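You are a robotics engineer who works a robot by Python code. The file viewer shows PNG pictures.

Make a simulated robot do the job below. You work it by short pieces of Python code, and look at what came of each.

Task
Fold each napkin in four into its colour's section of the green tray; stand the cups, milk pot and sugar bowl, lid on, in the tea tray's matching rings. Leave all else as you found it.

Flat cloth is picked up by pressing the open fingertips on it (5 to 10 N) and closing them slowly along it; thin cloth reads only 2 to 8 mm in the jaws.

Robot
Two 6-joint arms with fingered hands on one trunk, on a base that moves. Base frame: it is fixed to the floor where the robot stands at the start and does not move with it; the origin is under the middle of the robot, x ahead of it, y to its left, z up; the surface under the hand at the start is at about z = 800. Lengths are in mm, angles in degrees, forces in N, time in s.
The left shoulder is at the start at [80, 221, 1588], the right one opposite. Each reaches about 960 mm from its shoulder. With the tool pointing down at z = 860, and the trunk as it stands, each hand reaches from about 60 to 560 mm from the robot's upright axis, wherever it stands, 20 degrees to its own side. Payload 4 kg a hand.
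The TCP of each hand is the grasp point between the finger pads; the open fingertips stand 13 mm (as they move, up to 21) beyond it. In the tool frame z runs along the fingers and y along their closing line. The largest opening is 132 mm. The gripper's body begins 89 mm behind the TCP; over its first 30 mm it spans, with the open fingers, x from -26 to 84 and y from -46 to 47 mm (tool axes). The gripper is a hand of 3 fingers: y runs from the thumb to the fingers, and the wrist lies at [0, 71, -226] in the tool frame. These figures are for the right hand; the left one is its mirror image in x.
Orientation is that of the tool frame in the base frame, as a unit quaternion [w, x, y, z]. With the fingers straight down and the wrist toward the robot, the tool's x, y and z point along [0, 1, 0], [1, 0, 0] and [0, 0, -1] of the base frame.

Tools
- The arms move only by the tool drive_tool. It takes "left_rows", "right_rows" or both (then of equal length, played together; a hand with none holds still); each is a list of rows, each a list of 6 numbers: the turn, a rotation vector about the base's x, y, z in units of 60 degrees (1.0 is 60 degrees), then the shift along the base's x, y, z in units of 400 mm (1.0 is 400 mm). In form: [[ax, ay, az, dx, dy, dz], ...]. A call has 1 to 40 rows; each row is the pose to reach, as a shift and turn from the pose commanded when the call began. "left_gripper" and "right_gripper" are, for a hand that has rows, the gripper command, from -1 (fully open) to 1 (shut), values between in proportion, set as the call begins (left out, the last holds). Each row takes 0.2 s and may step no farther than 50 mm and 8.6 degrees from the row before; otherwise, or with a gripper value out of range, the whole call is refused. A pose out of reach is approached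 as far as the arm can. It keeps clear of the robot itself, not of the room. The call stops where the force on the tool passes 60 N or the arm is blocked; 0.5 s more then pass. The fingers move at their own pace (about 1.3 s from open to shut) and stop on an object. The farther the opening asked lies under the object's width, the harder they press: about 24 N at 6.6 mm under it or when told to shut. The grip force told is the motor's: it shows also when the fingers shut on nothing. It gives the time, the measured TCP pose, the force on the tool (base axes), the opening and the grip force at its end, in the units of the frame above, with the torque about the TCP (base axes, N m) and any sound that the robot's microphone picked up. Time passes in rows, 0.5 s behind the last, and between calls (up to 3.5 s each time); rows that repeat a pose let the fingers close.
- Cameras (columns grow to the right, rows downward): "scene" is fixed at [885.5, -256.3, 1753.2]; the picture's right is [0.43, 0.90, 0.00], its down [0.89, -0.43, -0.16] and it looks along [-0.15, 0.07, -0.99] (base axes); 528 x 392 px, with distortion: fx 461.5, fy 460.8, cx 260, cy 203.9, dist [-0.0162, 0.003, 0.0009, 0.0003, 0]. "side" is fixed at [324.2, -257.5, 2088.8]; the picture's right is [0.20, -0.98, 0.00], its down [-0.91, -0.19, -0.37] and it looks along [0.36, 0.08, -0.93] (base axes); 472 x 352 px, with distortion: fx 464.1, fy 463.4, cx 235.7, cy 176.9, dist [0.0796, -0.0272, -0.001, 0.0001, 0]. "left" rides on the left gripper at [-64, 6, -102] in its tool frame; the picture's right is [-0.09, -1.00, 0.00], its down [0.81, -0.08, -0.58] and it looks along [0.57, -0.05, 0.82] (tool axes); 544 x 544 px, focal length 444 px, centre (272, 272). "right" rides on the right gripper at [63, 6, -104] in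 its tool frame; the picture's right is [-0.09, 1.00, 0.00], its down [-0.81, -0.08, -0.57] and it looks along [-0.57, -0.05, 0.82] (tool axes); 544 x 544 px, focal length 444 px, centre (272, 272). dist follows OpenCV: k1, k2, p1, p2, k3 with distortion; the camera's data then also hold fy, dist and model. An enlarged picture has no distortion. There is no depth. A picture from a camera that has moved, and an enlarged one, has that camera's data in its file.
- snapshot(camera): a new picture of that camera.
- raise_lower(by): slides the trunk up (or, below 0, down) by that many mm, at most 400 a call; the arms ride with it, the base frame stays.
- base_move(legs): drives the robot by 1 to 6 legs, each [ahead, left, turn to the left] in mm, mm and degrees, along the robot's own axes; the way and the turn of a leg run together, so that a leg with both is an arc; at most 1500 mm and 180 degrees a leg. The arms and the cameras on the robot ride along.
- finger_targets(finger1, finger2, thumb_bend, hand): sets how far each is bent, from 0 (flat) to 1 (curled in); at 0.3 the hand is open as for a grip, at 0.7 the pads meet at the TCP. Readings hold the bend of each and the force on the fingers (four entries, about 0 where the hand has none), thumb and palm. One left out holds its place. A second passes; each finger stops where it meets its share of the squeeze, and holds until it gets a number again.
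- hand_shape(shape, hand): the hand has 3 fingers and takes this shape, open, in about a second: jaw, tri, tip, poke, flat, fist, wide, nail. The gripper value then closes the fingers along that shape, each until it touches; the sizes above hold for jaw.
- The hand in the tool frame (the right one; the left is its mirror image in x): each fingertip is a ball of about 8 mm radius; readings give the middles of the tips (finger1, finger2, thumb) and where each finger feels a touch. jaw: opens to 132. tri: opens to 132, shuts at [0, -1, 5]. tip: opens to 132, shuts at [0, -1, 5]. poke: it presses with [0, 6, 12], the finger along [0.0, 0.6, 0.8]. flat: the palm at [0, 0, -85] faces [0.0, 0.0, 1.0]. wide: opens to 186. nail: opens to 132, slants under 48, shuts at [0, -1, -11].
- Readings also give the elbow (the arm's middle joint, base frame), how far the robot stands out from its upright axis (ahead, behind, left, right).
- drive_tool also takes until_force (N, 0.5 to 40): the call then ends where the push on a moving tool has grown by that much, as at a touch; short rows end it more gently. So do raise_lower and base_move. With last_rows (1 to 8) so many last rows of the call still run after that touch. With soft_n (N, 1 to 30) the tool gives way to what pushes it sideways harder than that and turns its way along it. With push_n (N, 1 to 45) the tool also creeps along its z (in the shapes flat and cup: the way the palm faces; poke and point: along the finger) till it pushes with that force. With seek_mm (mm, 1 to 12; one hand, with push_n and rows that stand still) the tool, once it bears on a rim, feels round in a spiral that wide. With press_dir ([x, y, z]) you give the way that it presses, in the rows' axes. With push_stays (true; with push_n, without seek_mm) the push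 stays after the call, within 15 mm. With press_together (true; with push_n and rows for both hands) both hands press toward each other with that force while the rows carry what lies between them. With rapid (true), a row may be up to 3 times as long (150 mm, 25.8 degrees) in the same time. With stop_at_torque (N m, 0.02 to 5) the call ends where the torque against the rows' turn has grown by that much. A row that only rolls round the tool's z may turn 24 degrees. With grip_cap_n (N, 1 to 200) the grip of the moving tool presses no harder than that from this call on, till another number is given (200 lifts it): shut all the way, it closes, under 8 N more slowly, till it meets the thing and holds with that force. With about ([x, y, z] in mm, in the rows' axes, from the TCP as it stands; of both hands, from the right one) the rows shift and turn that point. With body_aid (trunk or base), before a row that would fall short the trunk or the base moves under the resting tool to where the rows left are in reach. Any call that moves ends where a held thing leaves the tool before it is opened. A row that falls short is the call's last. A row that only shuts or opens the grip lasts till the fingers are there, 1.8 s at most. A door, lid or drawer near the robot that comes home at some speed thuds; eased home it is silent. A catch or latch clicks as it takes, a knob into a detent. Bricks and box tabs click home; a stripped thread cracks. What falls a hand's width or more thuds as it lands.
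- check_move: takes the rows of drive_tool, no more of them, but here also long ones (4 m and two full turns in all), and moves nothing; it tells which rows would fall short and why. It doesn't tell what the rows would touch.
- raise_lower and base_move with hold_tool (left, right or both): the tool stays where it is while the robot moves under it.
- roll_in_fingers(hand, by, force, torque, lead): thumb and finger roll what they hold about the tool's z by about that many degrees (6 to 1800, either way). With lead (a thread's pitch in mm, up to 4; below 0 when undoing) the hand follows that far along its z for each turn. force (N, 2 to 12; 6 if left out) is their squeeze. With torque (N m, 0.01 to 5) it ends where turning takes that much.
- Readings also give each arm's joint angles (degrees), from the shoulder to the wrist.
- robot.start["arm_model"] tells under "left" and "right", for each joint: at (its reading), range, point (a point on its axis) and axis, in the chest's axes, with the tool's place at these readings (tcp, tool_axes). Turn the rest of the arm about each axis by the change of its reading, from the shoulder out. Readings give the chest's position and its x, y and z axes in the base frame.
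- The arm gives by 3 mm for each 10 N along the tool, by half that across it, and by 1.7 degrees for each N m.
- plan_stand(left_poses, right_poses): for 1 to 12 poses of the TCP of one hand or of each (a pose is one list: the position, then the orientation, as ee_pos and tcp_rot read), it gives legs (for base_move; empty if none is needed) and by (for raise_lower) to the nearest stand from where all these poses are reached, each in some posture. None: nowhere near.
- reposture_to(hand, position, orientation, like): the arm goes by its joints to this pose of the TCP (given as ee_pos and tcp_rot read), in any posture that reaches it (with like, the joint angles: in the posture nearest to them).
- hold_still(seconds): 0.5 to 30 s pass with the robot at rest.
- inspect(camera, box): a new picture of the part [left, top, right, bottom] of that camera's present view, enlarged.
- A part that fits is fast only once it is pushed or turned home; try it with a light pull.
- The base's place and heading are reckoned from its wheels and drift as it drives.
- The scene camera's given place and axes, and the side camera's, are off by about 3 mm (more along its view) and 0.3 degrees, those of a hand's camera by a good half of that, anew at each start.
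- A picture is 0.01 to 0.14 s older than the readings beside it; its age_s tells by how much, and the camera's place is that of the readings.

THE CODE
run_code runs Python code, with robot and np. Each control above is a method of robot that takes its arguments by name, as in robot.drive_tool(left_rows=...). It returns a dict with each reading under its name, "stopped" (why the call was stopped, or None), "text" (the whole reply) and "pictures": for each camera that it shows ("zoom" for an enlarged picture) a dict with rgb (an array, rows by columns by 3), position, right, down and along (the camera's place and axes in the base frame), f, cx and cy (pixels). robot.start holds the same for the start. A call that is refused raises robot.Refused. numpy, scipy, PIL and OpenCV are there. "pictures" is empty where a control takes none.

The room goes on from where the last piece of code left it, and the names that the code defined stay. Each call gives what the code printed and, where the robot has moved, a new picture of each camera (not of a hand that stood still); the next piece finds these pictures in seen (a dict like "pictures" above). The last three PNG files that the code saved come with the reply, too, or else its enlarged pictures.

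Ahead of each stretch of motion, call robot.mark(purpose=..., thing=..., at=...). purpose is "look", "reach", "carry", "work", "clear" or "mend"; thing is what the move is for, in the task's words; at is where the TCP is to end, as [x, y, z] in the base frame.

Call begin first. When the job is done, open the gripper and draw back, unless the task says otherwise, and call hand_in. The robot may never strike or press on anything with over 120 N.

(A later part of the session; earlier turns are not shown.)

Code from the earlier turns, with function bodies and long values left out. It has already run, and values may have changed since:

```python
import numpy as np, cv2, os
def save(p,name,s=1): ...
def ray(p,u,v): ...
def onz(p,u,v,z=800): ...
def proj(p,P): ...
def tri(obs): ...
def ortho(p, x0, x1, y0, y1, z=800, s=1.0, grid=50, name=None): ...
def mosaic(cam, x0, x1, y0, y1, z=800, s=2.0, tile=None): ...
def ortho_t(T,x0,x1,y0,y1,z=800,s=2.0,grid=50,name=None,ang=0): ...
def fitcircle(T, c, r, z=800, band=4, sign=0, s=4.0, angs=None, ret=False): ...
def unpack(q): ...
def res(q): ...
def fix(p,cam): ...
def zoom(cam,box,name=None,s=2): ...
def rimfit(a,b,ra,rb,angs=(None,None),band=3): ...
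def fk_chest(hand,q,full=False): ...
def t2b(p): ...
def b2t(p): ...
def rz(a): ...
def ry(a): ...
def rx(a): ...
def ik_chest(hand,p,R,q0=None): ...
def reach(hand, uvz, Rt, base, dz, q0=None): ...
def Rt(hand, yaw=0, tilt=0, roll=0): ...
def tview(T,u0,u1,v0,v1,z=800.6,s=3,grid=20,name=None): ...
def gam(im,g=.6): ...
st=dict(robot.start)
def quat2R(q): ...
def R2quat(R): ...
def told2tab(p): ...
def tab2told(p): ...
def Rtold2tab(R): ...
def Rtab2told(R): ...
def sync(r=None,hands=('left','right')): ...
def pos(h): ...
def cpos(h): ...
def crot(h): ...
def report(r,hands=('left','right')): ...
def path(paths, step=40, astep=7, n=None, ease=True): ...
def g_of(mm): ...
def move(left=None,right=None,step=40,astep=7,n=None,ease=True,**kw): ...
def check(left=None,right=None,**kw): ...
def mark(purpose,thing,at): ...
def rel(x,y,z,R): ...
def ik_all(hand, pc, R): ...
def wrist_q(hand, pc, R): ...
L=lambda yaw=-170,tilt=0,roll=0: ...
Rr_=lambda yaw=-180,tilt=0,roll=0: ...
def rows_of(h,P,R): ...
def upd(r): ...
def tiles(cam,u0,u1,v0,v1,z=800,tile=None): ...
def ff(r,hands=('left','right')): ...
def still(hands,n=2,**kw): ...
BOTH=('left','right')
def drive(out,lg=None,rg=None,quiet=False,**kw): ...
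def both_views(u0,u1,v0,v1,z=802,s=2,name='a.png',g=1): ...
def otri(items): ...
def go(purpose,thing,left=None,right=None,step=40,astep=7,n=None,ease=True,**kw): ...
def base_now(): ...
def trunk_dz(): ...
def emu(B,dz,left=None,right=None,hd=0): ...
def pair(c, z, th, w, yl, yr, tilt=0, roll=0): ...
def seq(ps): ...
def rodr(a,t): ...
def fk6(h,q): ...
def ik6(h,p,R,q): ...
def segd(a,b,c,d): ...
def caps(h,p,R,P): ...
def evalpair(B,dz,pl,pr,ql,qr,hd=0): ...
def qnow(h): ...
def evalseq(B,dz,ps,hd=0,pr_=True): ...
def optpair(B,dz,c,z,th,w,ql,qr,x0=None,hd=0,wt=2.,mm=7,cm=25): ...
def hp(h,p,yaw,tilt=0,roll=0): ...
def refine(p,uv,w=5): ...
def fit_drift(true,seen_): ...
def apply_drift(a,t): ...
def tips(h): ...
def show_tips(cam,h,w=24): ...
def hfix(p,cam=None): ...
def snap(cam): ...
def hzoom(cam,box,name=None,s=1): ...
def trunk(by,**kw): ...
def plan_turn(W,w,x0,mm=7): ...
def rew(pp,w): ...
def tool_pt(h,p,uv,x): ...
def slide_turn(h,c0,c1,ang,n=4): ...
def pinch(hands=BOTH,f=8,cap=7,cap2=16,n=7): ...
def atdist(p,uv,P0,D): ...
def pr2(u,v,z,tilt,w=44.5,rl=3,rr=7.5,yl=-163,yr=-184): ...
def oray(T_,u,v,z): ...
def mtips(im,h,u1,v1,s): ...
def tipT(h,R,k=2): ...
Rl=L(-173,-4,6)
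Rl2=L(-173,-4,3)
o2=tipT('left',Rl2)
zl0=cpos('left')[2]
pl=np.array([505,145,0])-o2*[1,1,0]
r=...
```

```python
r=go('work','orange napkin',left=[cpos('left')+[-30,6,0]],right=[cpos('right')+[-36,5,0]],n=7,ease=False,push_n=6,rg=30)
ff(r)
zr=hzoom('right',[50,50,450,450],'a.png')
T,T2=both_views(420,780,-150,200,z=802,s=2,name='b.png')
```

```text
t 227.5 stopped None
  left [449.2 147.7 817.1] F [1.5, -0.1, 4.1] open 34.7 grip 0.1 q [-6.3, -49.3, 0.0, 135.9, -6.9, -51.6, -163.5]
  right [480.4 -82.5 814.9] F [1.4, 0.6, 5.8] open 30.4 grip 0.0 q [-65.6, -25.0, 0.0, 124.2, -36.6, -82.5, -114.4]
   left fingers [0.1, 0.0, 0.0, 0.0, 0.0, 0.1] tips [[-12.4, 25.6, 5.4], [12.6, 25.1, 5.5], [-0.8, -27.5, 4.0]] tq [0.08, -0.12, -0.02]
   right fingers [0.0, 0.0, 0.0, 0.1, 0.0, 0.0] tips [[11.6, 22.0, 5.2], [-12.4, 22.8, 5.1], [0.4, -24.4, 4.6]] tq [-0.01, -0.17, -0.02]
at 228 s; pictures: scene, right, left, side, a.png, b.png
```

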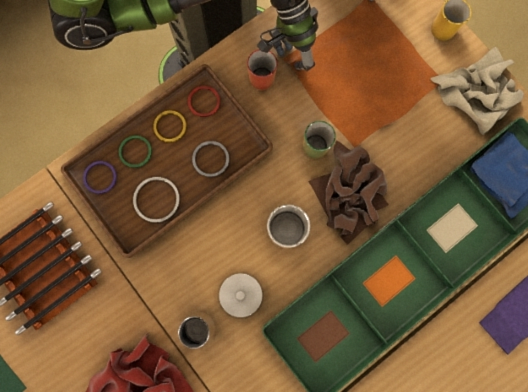

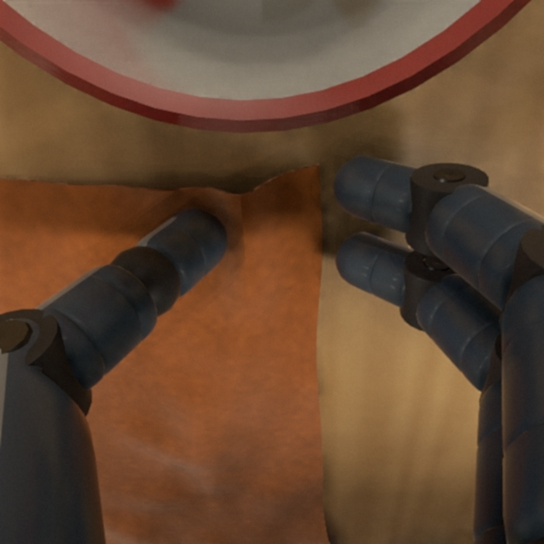

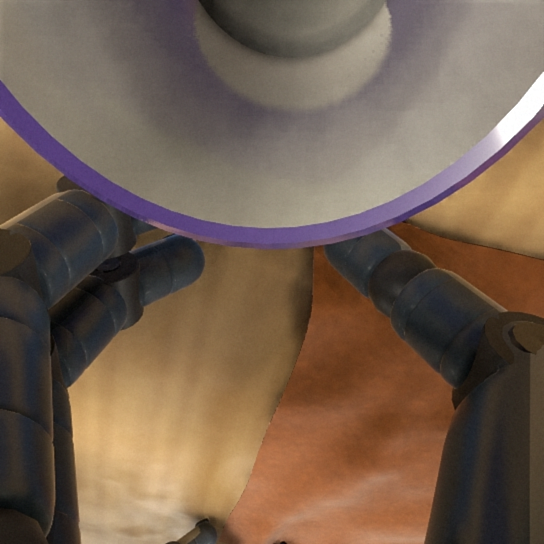

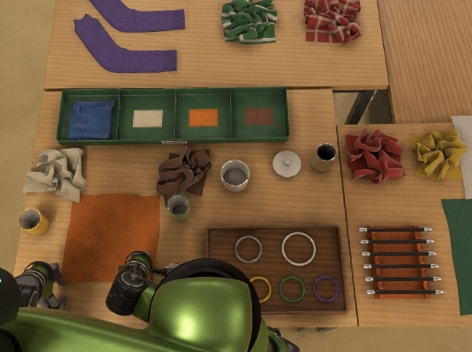

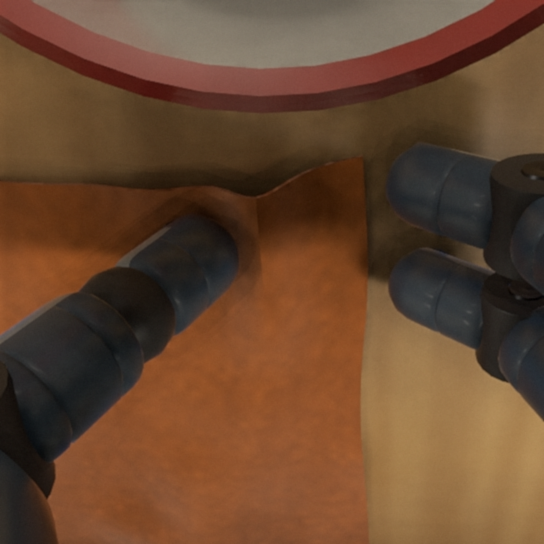

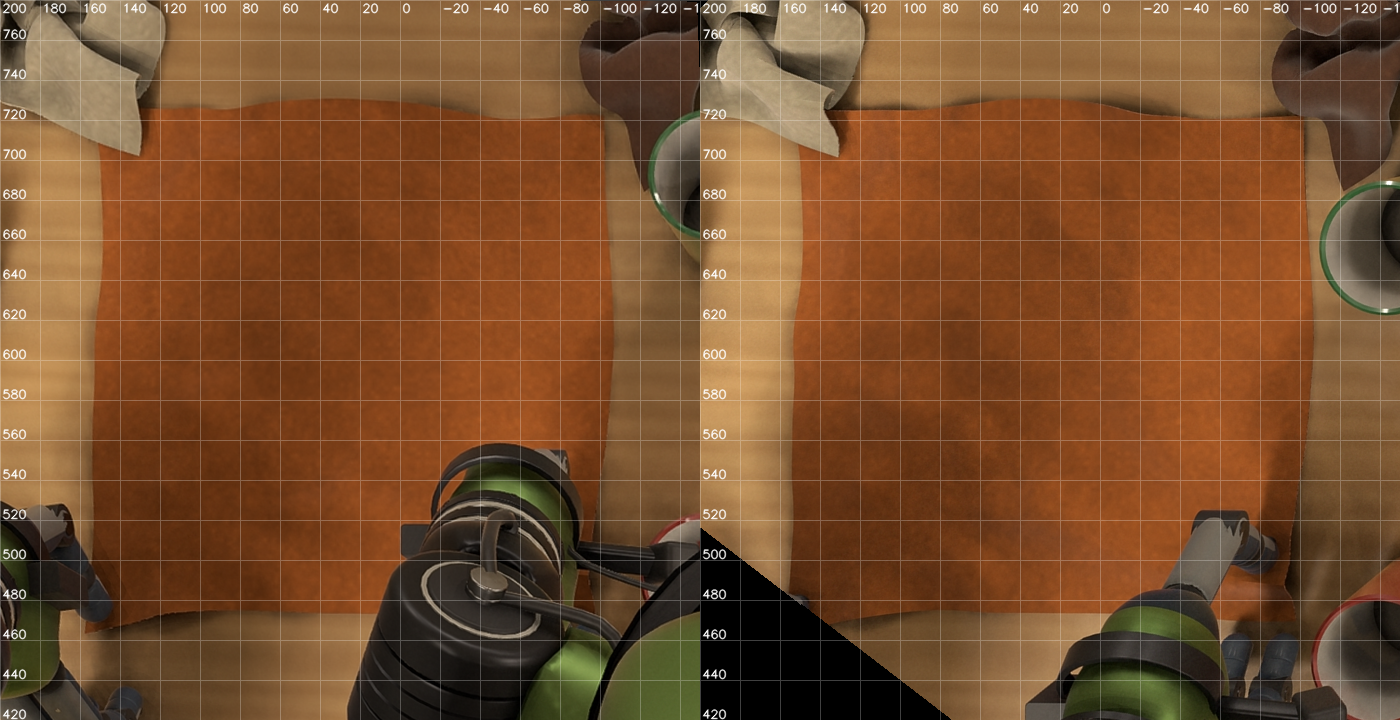

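```python
sync()
r=go('reach','orange napkin',[(cpos('left')+[2,-1,14],crot('left')),((500,138,848),L(-176,-2,1)),((580,134.5,840),L(-178)),((587,134.5,819),L(-178))],
  [(cpos('right')+[1,0,14],crot('right')),((520,-83,848),Rr_(-180)),((578,-85,840),Rr_(-180)),((584,-85,819),Rr_(-180))],step=25,quiet=False)
pl_=snap('left');pr_=snap('right')
save(gam(np.hstack([mtips(tview([pl_],520,660,80,190,802,5,10),'left',660,190,5),mtips(tview([pr_],520,660,-140,-30,802,5,10),'right',660,-30,5)]),.75),'a.png')
T,T2=both_views(420,780,-150,200,z=802,s=2,name='b.png')
```

```text
t 230.0 stopped None
  left [586.4 134.9 816.5] F [0.7, 0.7, -0.9] open 34.1 grip 0.1 q [-8.5, -27.8, 0.0, 126.4, -7.7, -60.0, -168.2]
  right [584.3 -84.8 816.5] F [0.1, -0.2, 0.3] open 30.1 grip 0.2 q [-44.8, -15.9, 0.0, 118.1, -27.9, -73.8, -134.0]
at 230 s; pictures: scene, right, left, side, a.png, b.png
```

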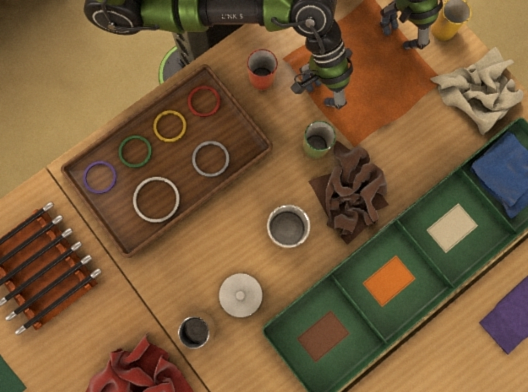

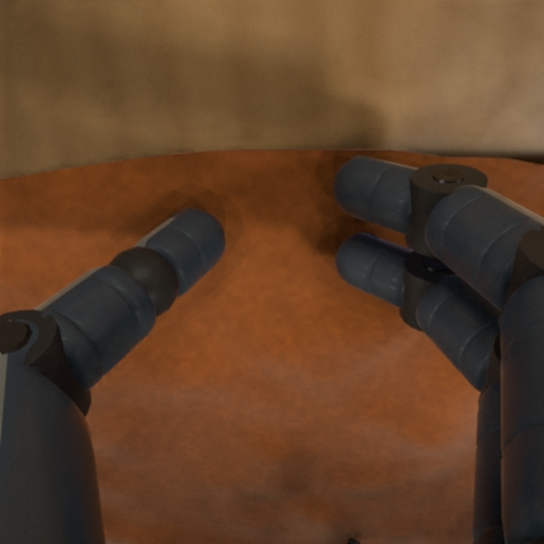

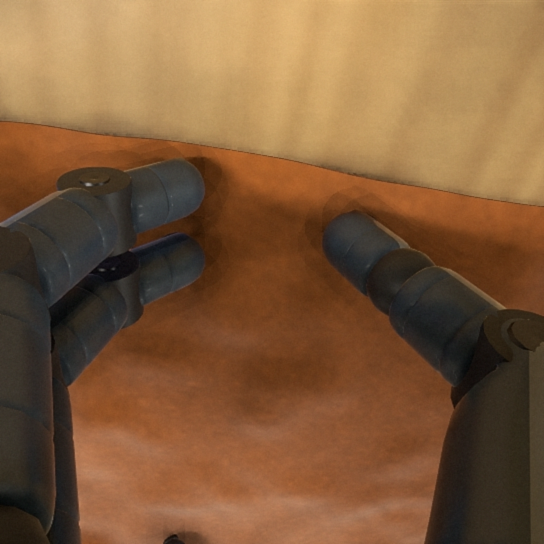

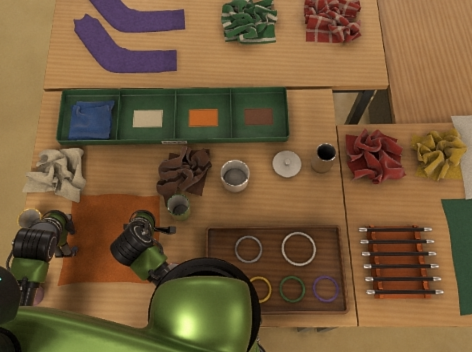

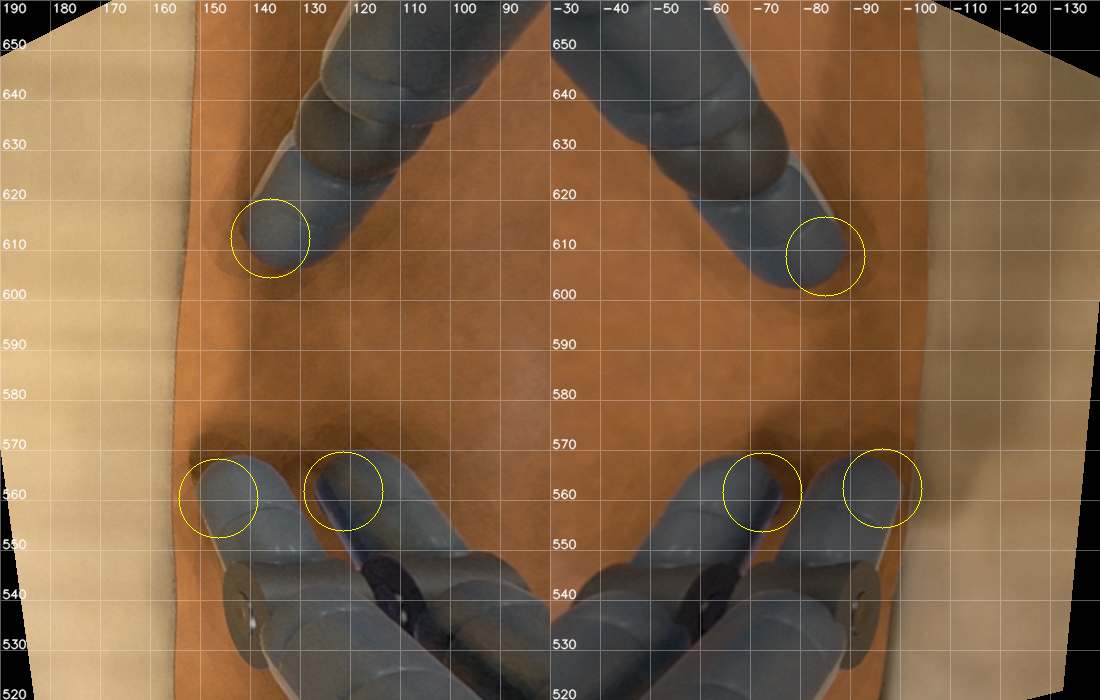

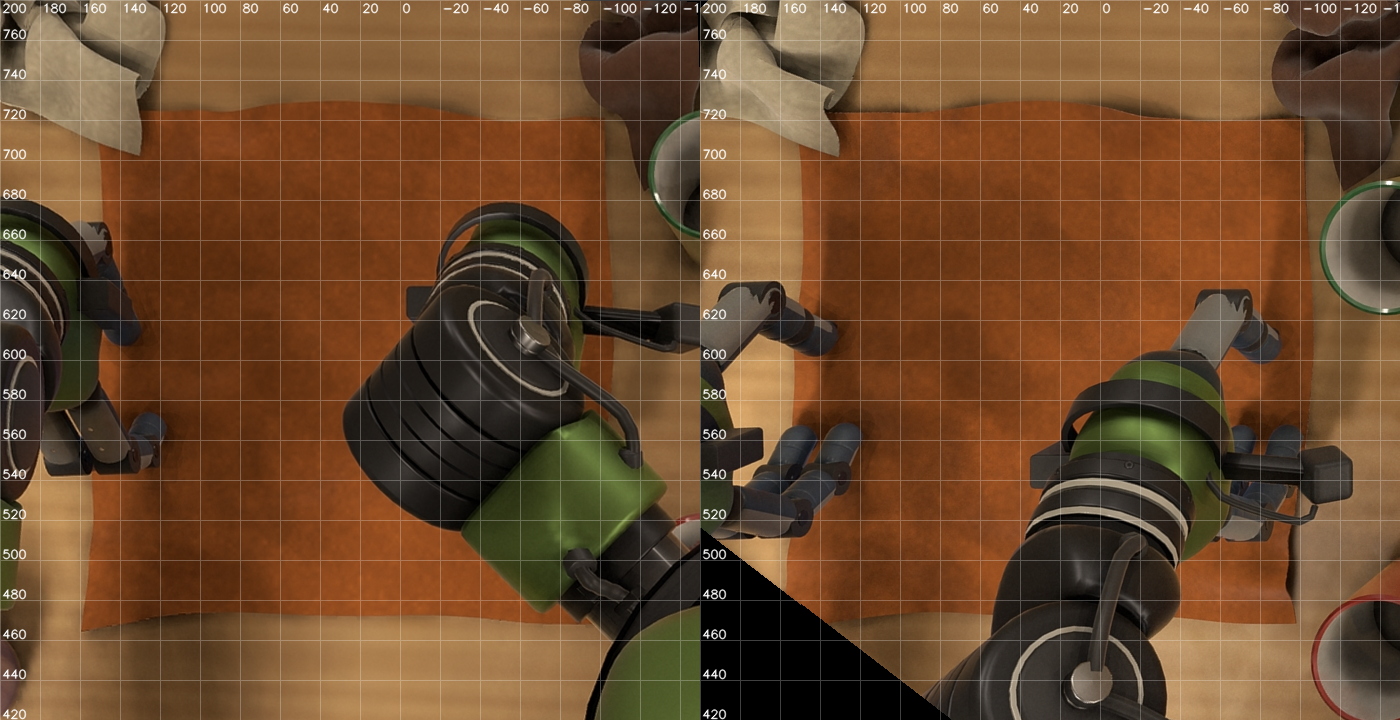

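```python
sync()
r=pinch()
r=go('work','orange napkin',[(587,134,823),(585,133,846)],[(585,-84.5,823),(585,-83.5,846)],step=11);ff(r)
a=snap('left');b=snap('right');save(gam(np.hstack([a['rgb'],b['rgb']]),.75),'a.png')
```

```text
pressed [(array([586.7, 134.7, 814.9]), [-0.2, -0.4, 9.3], [-0.01, -0.13, -0.02]), (array([583.5, -84.7, 814.3]), [-0.7, -0.6, 8.7], [-0.14, 0.15, -0.01])]
t 233.6 stopped None
  left [586.1 134.5 815.4] F [-0.1, -1.3, 6.9] open 0.0 grip 6.7 q [-8.5, -27.8, 0.0, 126.1, -7.7, -59.4, -168.2]
  right [584.8 -84.4 815.7] F [0.6, 0.2, 10.6] open 0.0 grip 6.6 q [-45.0, -15.9, 0.0, 117.8, -28.3, -73.2, -133.6]
   left fingers [0.1, 0.1, 0.0, 0.1, 0.0, 0.0] tips [[-12.0, 3.4, 6.2], [12.5, 6.6, 6.4], [-0.4, -10.6, 3.2]] tq [0.08, 0.07, 0.03]
   right fingers [0.1, 0.0, 0.0, 0.0, 5.4, 0.1] tips [[12.1, 5.5, 6.3], [-11.8, 3.3, 6.3], [0.5, -10.1, 5.0]] tq [-0.06, -0.19, -0.01]
t 234.2 stopped None
  left [586.2 134.7 814.9] F [0.4, -0.1, 4.8] open 0.0 grip 16.1 q [-8.6, -27.9, 0.0, 126.1, -7.8, -59.4, -168.1]
  right [584.2 -83.7 815.8] F [0.5, 1.3, 5.1] open 0.0 grip 16.1 q [-45.0, -15.9, 0.0, 117.9, -28.2, -73.4, -133.7]
   left fingers [0.0, 0.1, 0.0, 0.0, 0.1, 0.0] tips [[-11.2, 3.7, 4.8], [11.8, 5.0, 5.3], [-0.4, -7.9, 2.8]] tq [0.01, 0.0, 0.0]
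   right fingers [0.0, 0.0, 0.1, 0.1, 0.2, 0.0] tips [[12.1, 5.5, 6.3], [-11.8, 3.3, 6.3], [-0.4, -9.1, 4.4]] tq [-0.06, -0.08, 0.0]
t 235.8 stopped None
  left [585.  133.3 845.7] F [0.6, -0.6, -1.6] open 0.0 grip 16.0 q [-9.1, -27.6, 0.0, 131.2, -7.7, -64.9, -168.4]
  right [584.5 -84.6 846.2] F [-0.1, 0.2, 0.0] open 0.0 grip 15.9 q [-44.8, -15.2, 0.0, 122.5, -27.3, -78.3, -136.5]
   left fingers [0.0, 0.0, 0.0, 0.0, 0.0, 0.0] tips [[-11.2, 3.7, 4.8], [11.8, 5.0, 5.3], [0.2, -6.8, 2.3]] tq [0.04, 0.04, 0.0]
   right fingers [0.0, 0.1, 0.0, 0.0, 0.1, 0.0] tips [[12.0, 3.6, 6.3], [-11.8, 3.3, 6.3], [0.0, -7.5, 5.4]] tq [0.05, 0.0, -0.01]
at 236 s; pictures: scene, right, left, side, a.png
```

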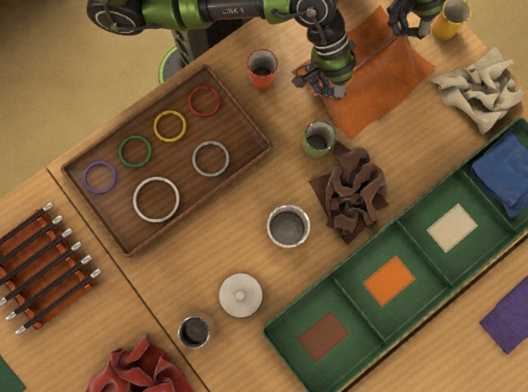

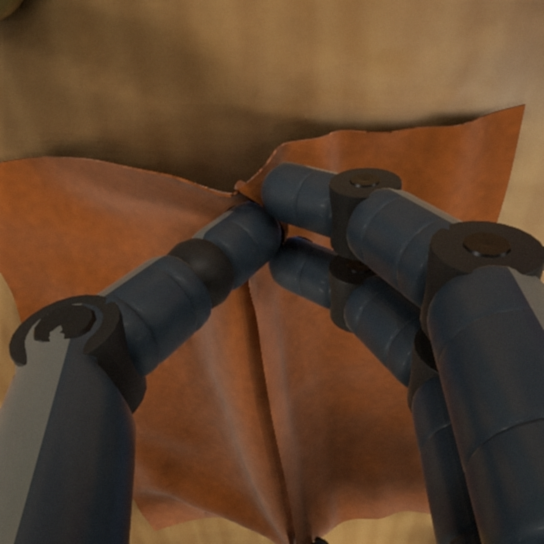

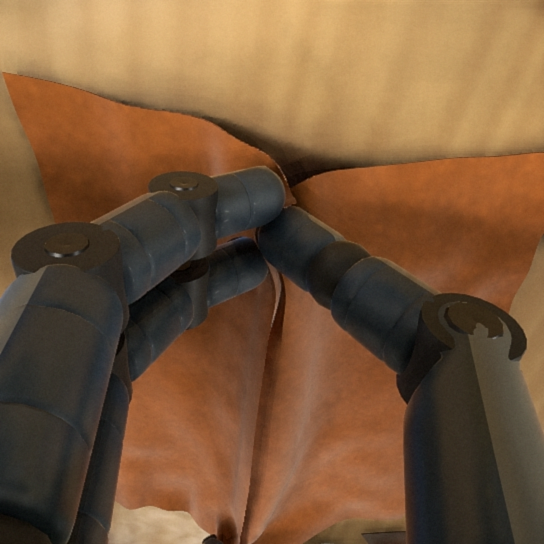

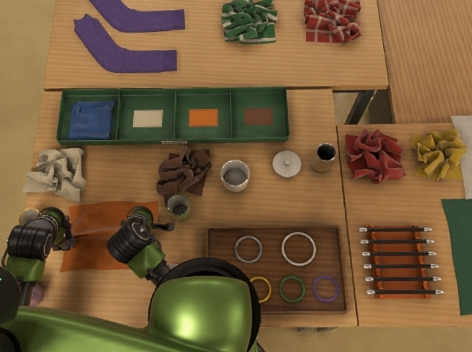

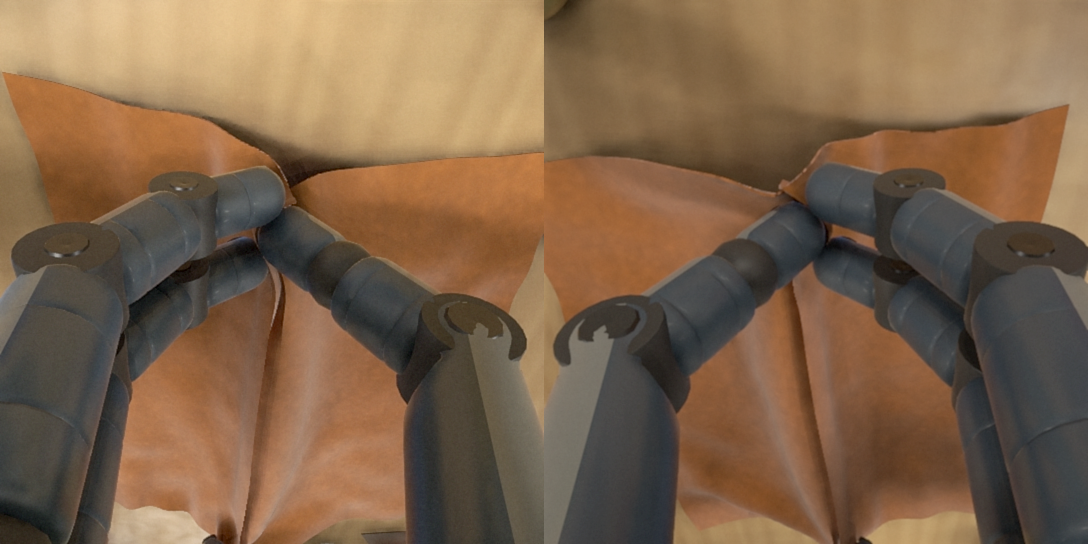

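```python
mark('work','orange napkin',pos('left')+[0,0,100])
r=trunk(100)
V=24.5
ps=[pair((548,V),948,0,108.5,-176,-180,-5),pair((520,V),944,0,108.5,-174,-180,-12),pair((532,V),925,0,108.5,-173,-180,-22)]
r=go('work','orange napkin',*seq(ps),step=20,astep=6);ff(r)
a=hzoom('left',[100,20,420,340]);b=hzoom('right',[130,20,450,340]);save(gam(np.hstack([a['rgb'],b['rgb']]),.7),'a.png')
_=zoom('scene',[270,0,450,134],'b.png')
```

```text
t 237.9 stopped None
  left [584.8 133.1 945.1] F [0.8, -0.3, -2.4] open 0.0 grip 15.9 q [-9.1, -27.6, 0.0, 131.1, -7.8, -64.8, -168.3]
  right [584.9 -84.6 946.1] F [-0.2, 0.1, 0.1] open 0.0 grip 15.6 q [-44.8, -15.2, 0.0, 122.5, -27.3, -78.3, -136.5]
dz 108.70000000000005
t 240.0 stopped None
  left [532.1 133.3 925.2] F [-0.3, -0.4, -2.2] open 0.0 grip 16.1 q [-9.1, -21.9, 0.0, 125.6, -7.2, -86.8, -165.8]
  right [531.9 -84.2 925.2] F [0.9, 0.3, 0.8] open 0.0 grip 16.2 q [-40.1, -11.2, 0.0, 117.2, -11.5, -92.2, -141.2]
   left fingers [0.0, 0.0, 0.0, 0.1, 0.1, 0.1] tips [[-11.2, 3.7, 4.8], [11.8, 5.0, 5.3], [0.2, -6.8, 2.3]] tq [-0.07, 0.01, 0.02]
   right fingers [0.1, 0.0, 0.0, 0.0, 0.0, 0.0] tips [[12.0, 3.6, 6.3], [-11.8, 3.3, 6.3], [0.0, -7.5, 5.4]] tq [0.03, 0.14, -0.08]
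at 240 s; pictures: scene, right, left, side, a.png, b.png
```

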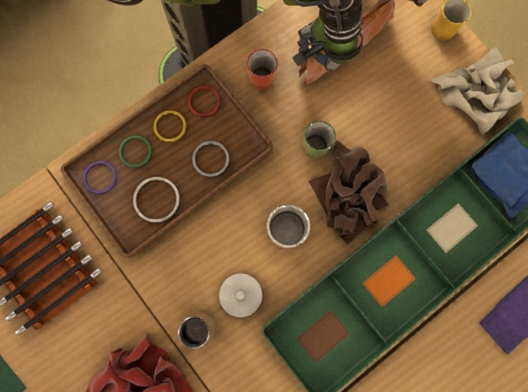

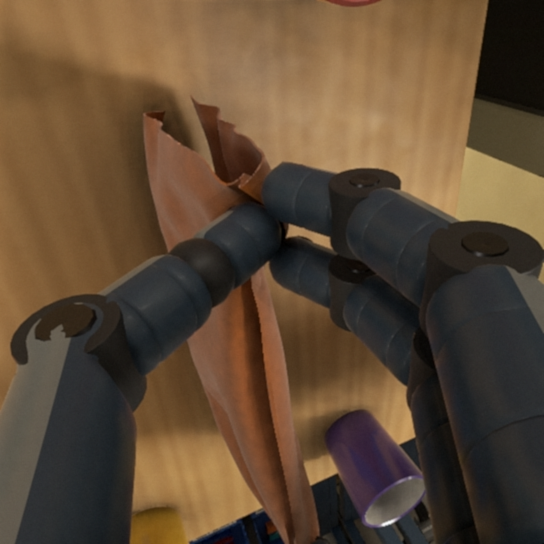

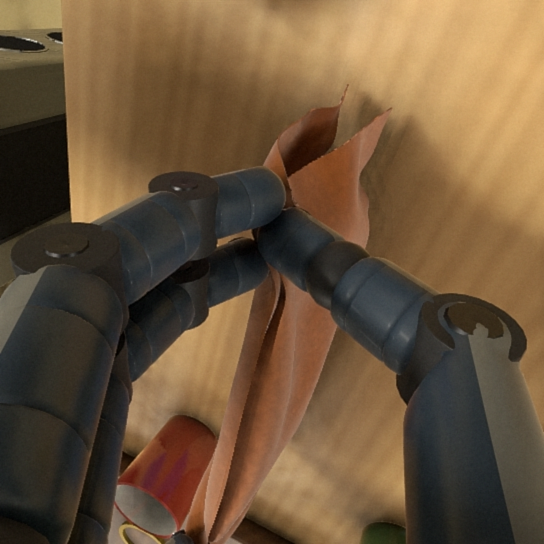

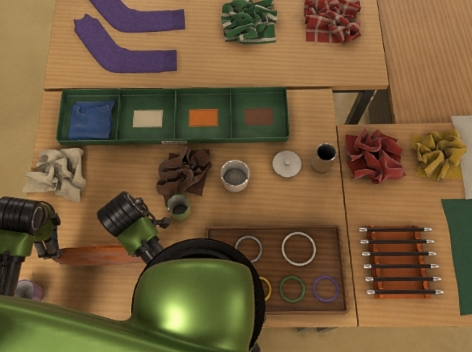

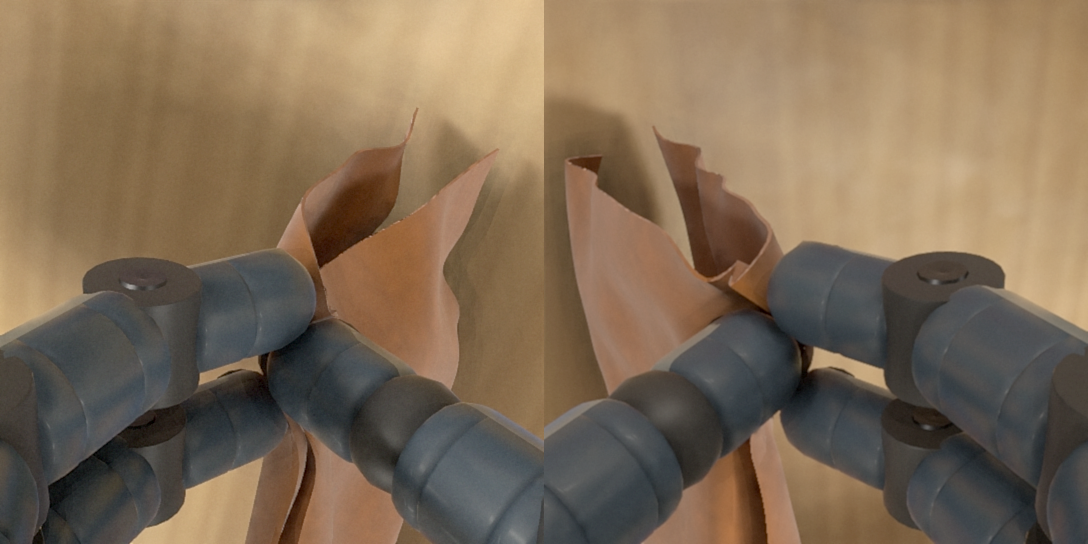

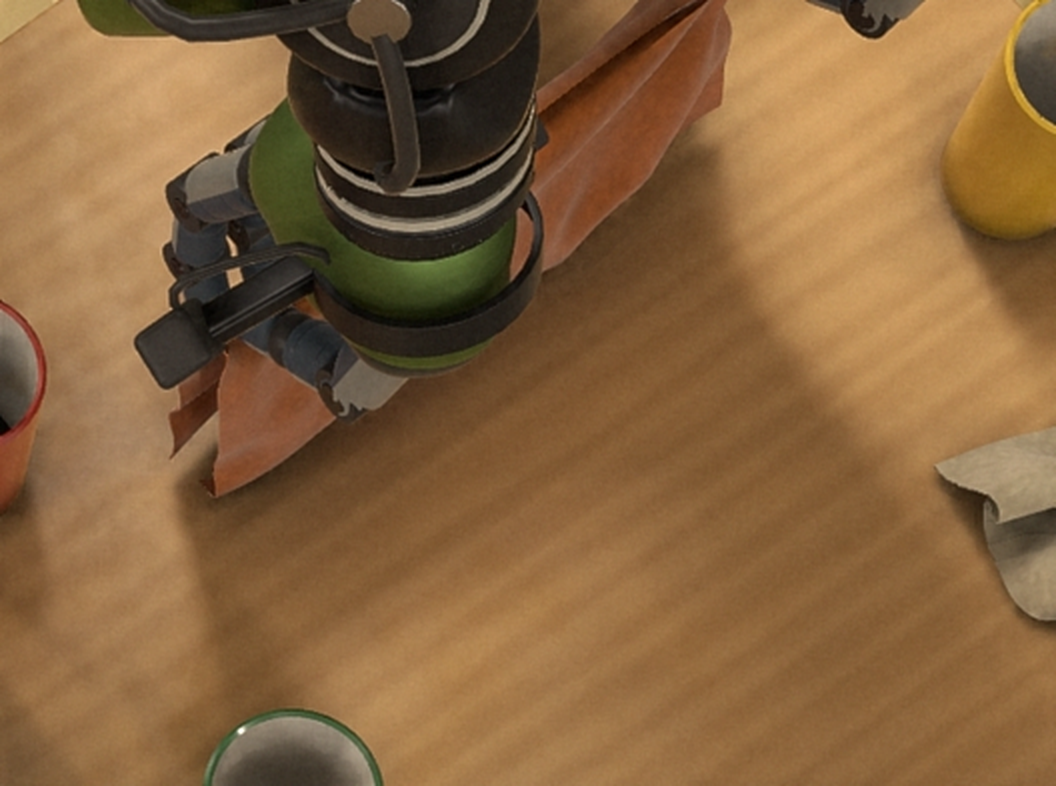

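```python
ps=[pair((582,V),878,0,108.5,-173,-180,-40),pair((634,V),833,0,108.5,-173,-180,-55)]
r=go('work','orange napkin',*seq(ps),step=18,astep=6);ff(r)
_=both_views(460,720,-140,200,g=.8)
```

```text
t 245.0 stopped None
  left [633.9 133.1 833.4] F [-1.2, 0.0, -2.3] open 0.0 grip 16.1 q [-4.9, 14.8, 0.0, 63.9, -3.4, -94.1, -170.4]
  right [633.5 -83.9 833.3] F [1.8, -1.2, 1.2] open 0.0 grip 15.7 q [-23.1, 22.0, 0.0, 53.3, 5.8, -89.2, -157.2]
   left fingers [0.0, 0.1, 0.1, 0.1, 0.1, 0.1] tips [[-11.2, 3.7, 4.8], [11.8, 5.0, 5.3], [0.2, -6.8, 2.3]] tq [-0.16, 0.11, 0.12]
   right fingers [0.0, 0.0, 0.0, 0.0, 0.0, 0.0] tips [[12.0, 3.6, 6.3], [-11.8, 3.3, 6.3], [0.0, -7.5, 5.4]] tq [0.12, 0.09, -0.37]
at 245 s; pictures: scene, right, left, side, a.png
```

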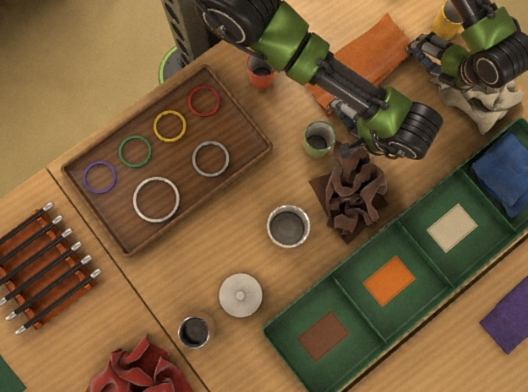

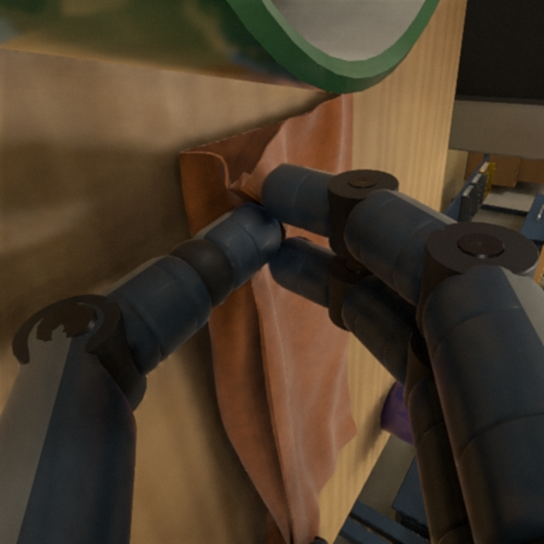

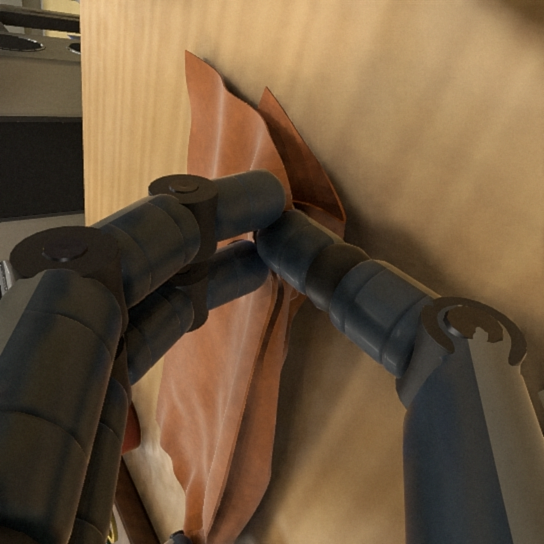

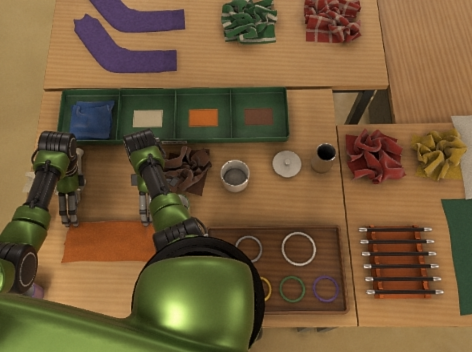

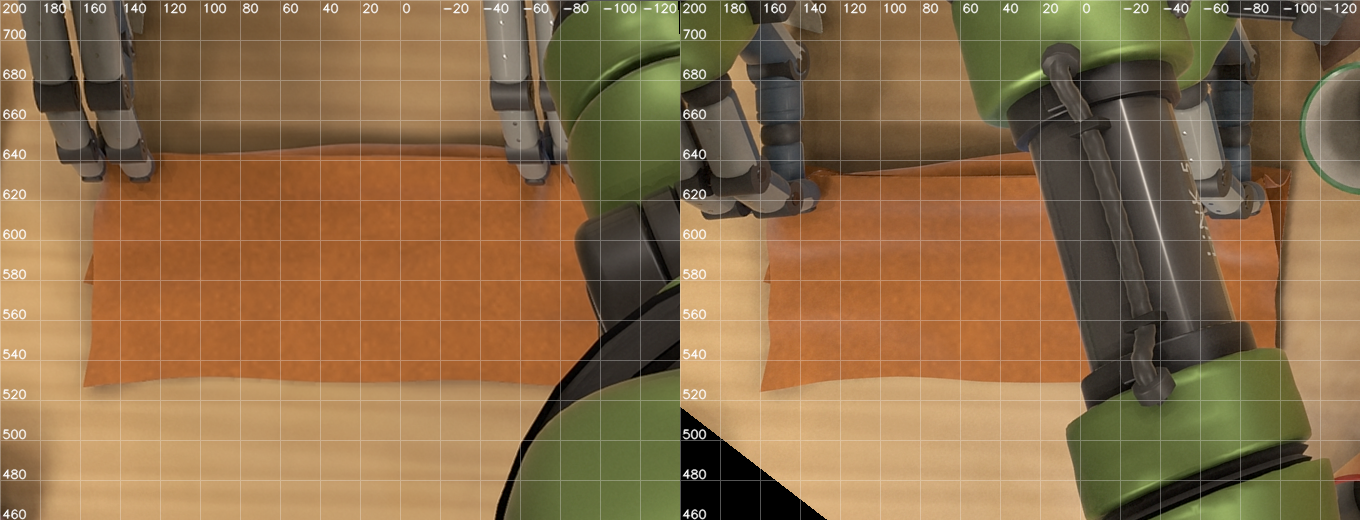

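```python
a=hzoom('left',[130,30,390,290]);b=hzoom('right',[140,60,400,320]);save(gam(np.hstack([a['rgb'],b['rgb']]),.6),'a.png',1.4)
c=hzoom('left',[120,300,364,544]);d=hzoom('right',[170,300,414,544]);save(gam(np.hstack([c['rgb'],d['rgb']]),.6),'b.png',1.4)
pl_=snap('left');pr_=snap('right')
for uv in ((266,87),(345,220),(187,51)): print('L',uv,b2t(onz(pl_,*uv,802)).round(0))
for uv in ((180,154),(352,94),(270,125)): print('R',uv,b2t(onz(pr_,*uv,802)).round(0))
```

```text
L (266, 87) [580. 161. 802.]
L (345, 220) [633. 137. 802.]
L (187, 51) [519. 157. 802.]
R (180, 154) [ 634. -105.  802.]
R (352, 94) [530. -95. 802.]
R (270, 125) [ 592. -100.  802.]
at 245 s; pictures: a.png, b.png
```

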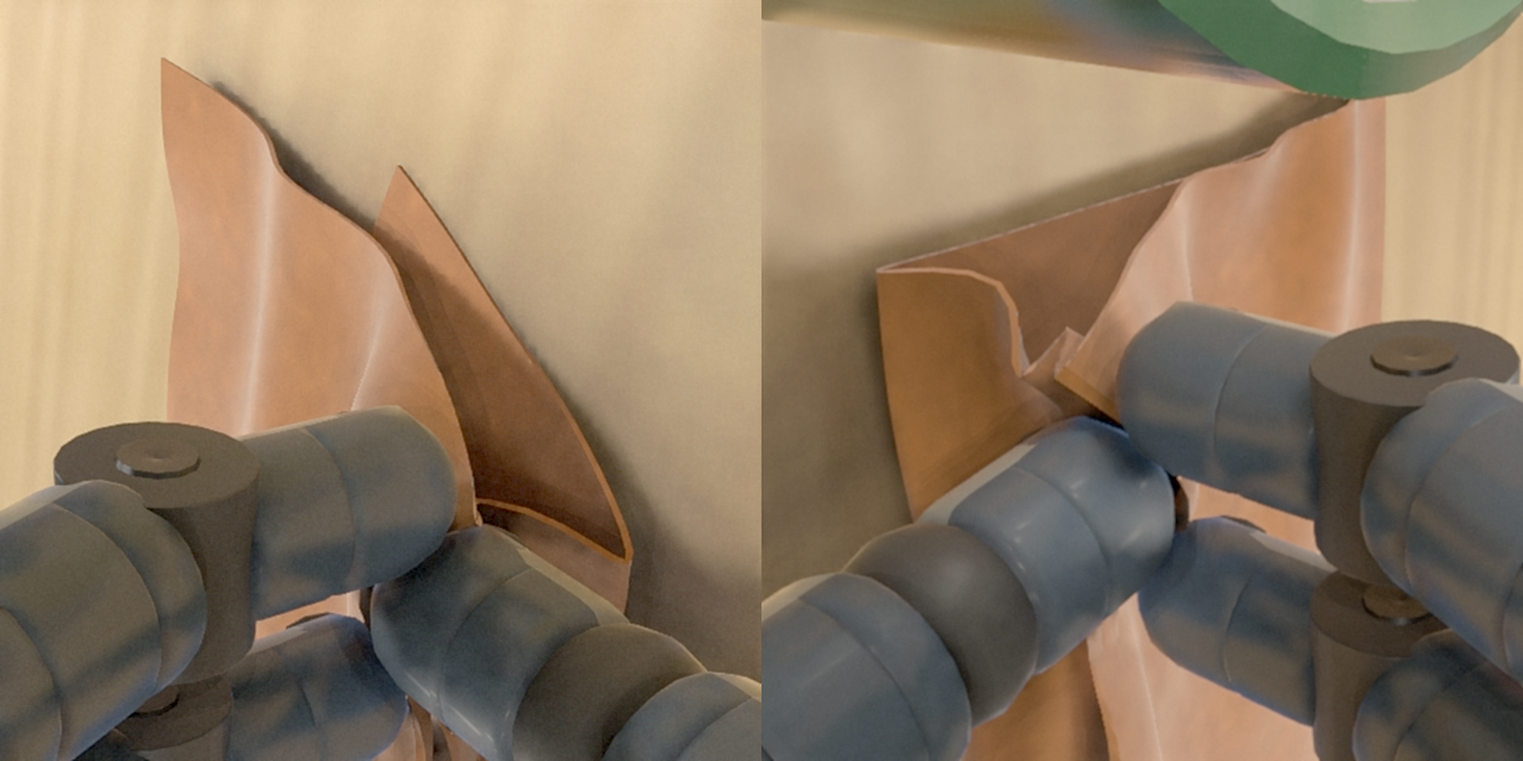

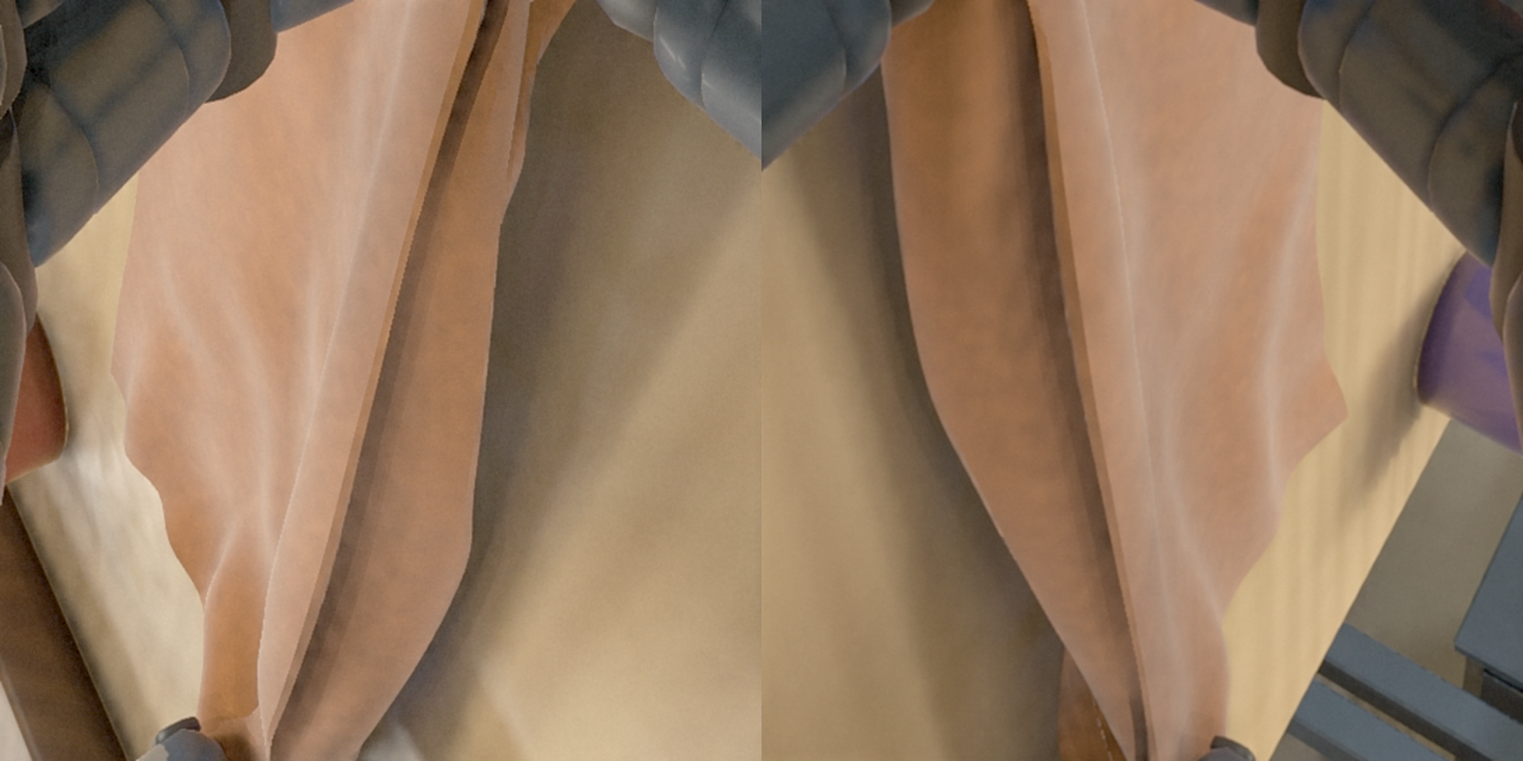

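```python
ps=[pair((622,V),885,0,108.5,-173,-180,-45),pair((585,V),945,0,108.5,-173,-180,-33),pair((520,V),952,0,108.5,-173,-180,-26),pair((468,V),944,0,108.5,-172,-180,-24)]
ps2=[pair((480,V),924,0,108.5,-172,-180,-30),pair((535,V),913,0,108.5,-173,-180,-40),pair((585,V),890,0,108.5,-173,-180,-48),pair((620,V),858,0,108.5,-173,-180,-54),pair((638,V),833,0,108.5,-173,-180,-55)]
evalseq(base_now()[:2],trunk_dz(),ps+ps2,hd=base_now()[2])
r=go('mend','orange napkin',*seq(ps),step=26,astep=6)
r=go('work','orange napkin',*seq(ps2[:2]),step=16,astep=6)
a=hzoom('left',[100,20,420,340]);b=hzoom('right',[130,20,450,340]);save(gam(np.hstack([a['rgb'],b['rgb']]),.7),'a.png')
_=both_views(420,680,-140,200,g=.8,name='b.png')
```

```text
0 [  -6.    6.   88.   -4. -100. -170.] 2 [ -25.   12.   80.    2.  -97. -155.] 17 clear 84
1 [  -7.   -6.  114.   -5. -102. -169.] 3 [ -30.    1.  106.   -3. -102. -151.] 13 clear 84
2 [ -10.  -20.  129.   -7.  -96. -166.] 6 [ -39.  -10.  120.   -9. -100. -143.] 15 clear 84
3 [ -13.  -30.  134.   -8.  -90. -162.] 10 [ -47.  -17.  125.  -12.  -97. -135.] 18 clear 83
4 [ -11.  -24.  127.   -7.  -94. -164.] 8 [ -42.  -13.  118.   -7.  -98. -139.] 17 clear 83
5 [  -8.  -10.  111.   -5. -102. -168.] 4 [ -32.   -2.  104.    0. -102. -148.] 13 clear 84
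6 [  -6.    2.   93.   -4. -103. -170.] 2 [ -26.    8.   85.    4. -101. -153.] 14 clear 84
7 [  -5.   12.   73.   -3.  -99. -170.] 2 [ -23.   18.   64.    6.  -95. -157.] 15 clear 84
8 [  -5.   17.   61.   -3.  -94. -170.] 2 [ -22.   24.   51.    6.  -88. -158.] 14 clear 84
t 248.0 stopped None
  left [468.7 133.1 944.7] F [-0.4, 0.0, -1.9] open 0.0 grip 15.9 q [-12.1, -30.6, 0.0, 134.0, -8.1, -89.3, -162.4]
  right [468.1 -83.7 944.9] F [1.2, -0.8, -0.1] open 0.0 grip 16.1 q [-47.9, -16.9, 0.0, 125.1, -11.7, -97.5, -134.1]
t 250.1 stopped None
  left [535.2 132.8 913.7] F [-1.0, -0.1, -2.1] open 0.0 grip 15.9 q [-6.9, -10.8, 0.0, 112.0, -4.3, -101.6, -168.9]
  right [534.3 -84.5 913.5] F [1.2, -0.6, 0.4] open 0.0 grip 16.2 q [-32.6, -2.9, 0.0, 104.2, -0.3, -101.2, -146.8]
at 251 s; pictures: scene, right, left, side, a.png, b.png
```

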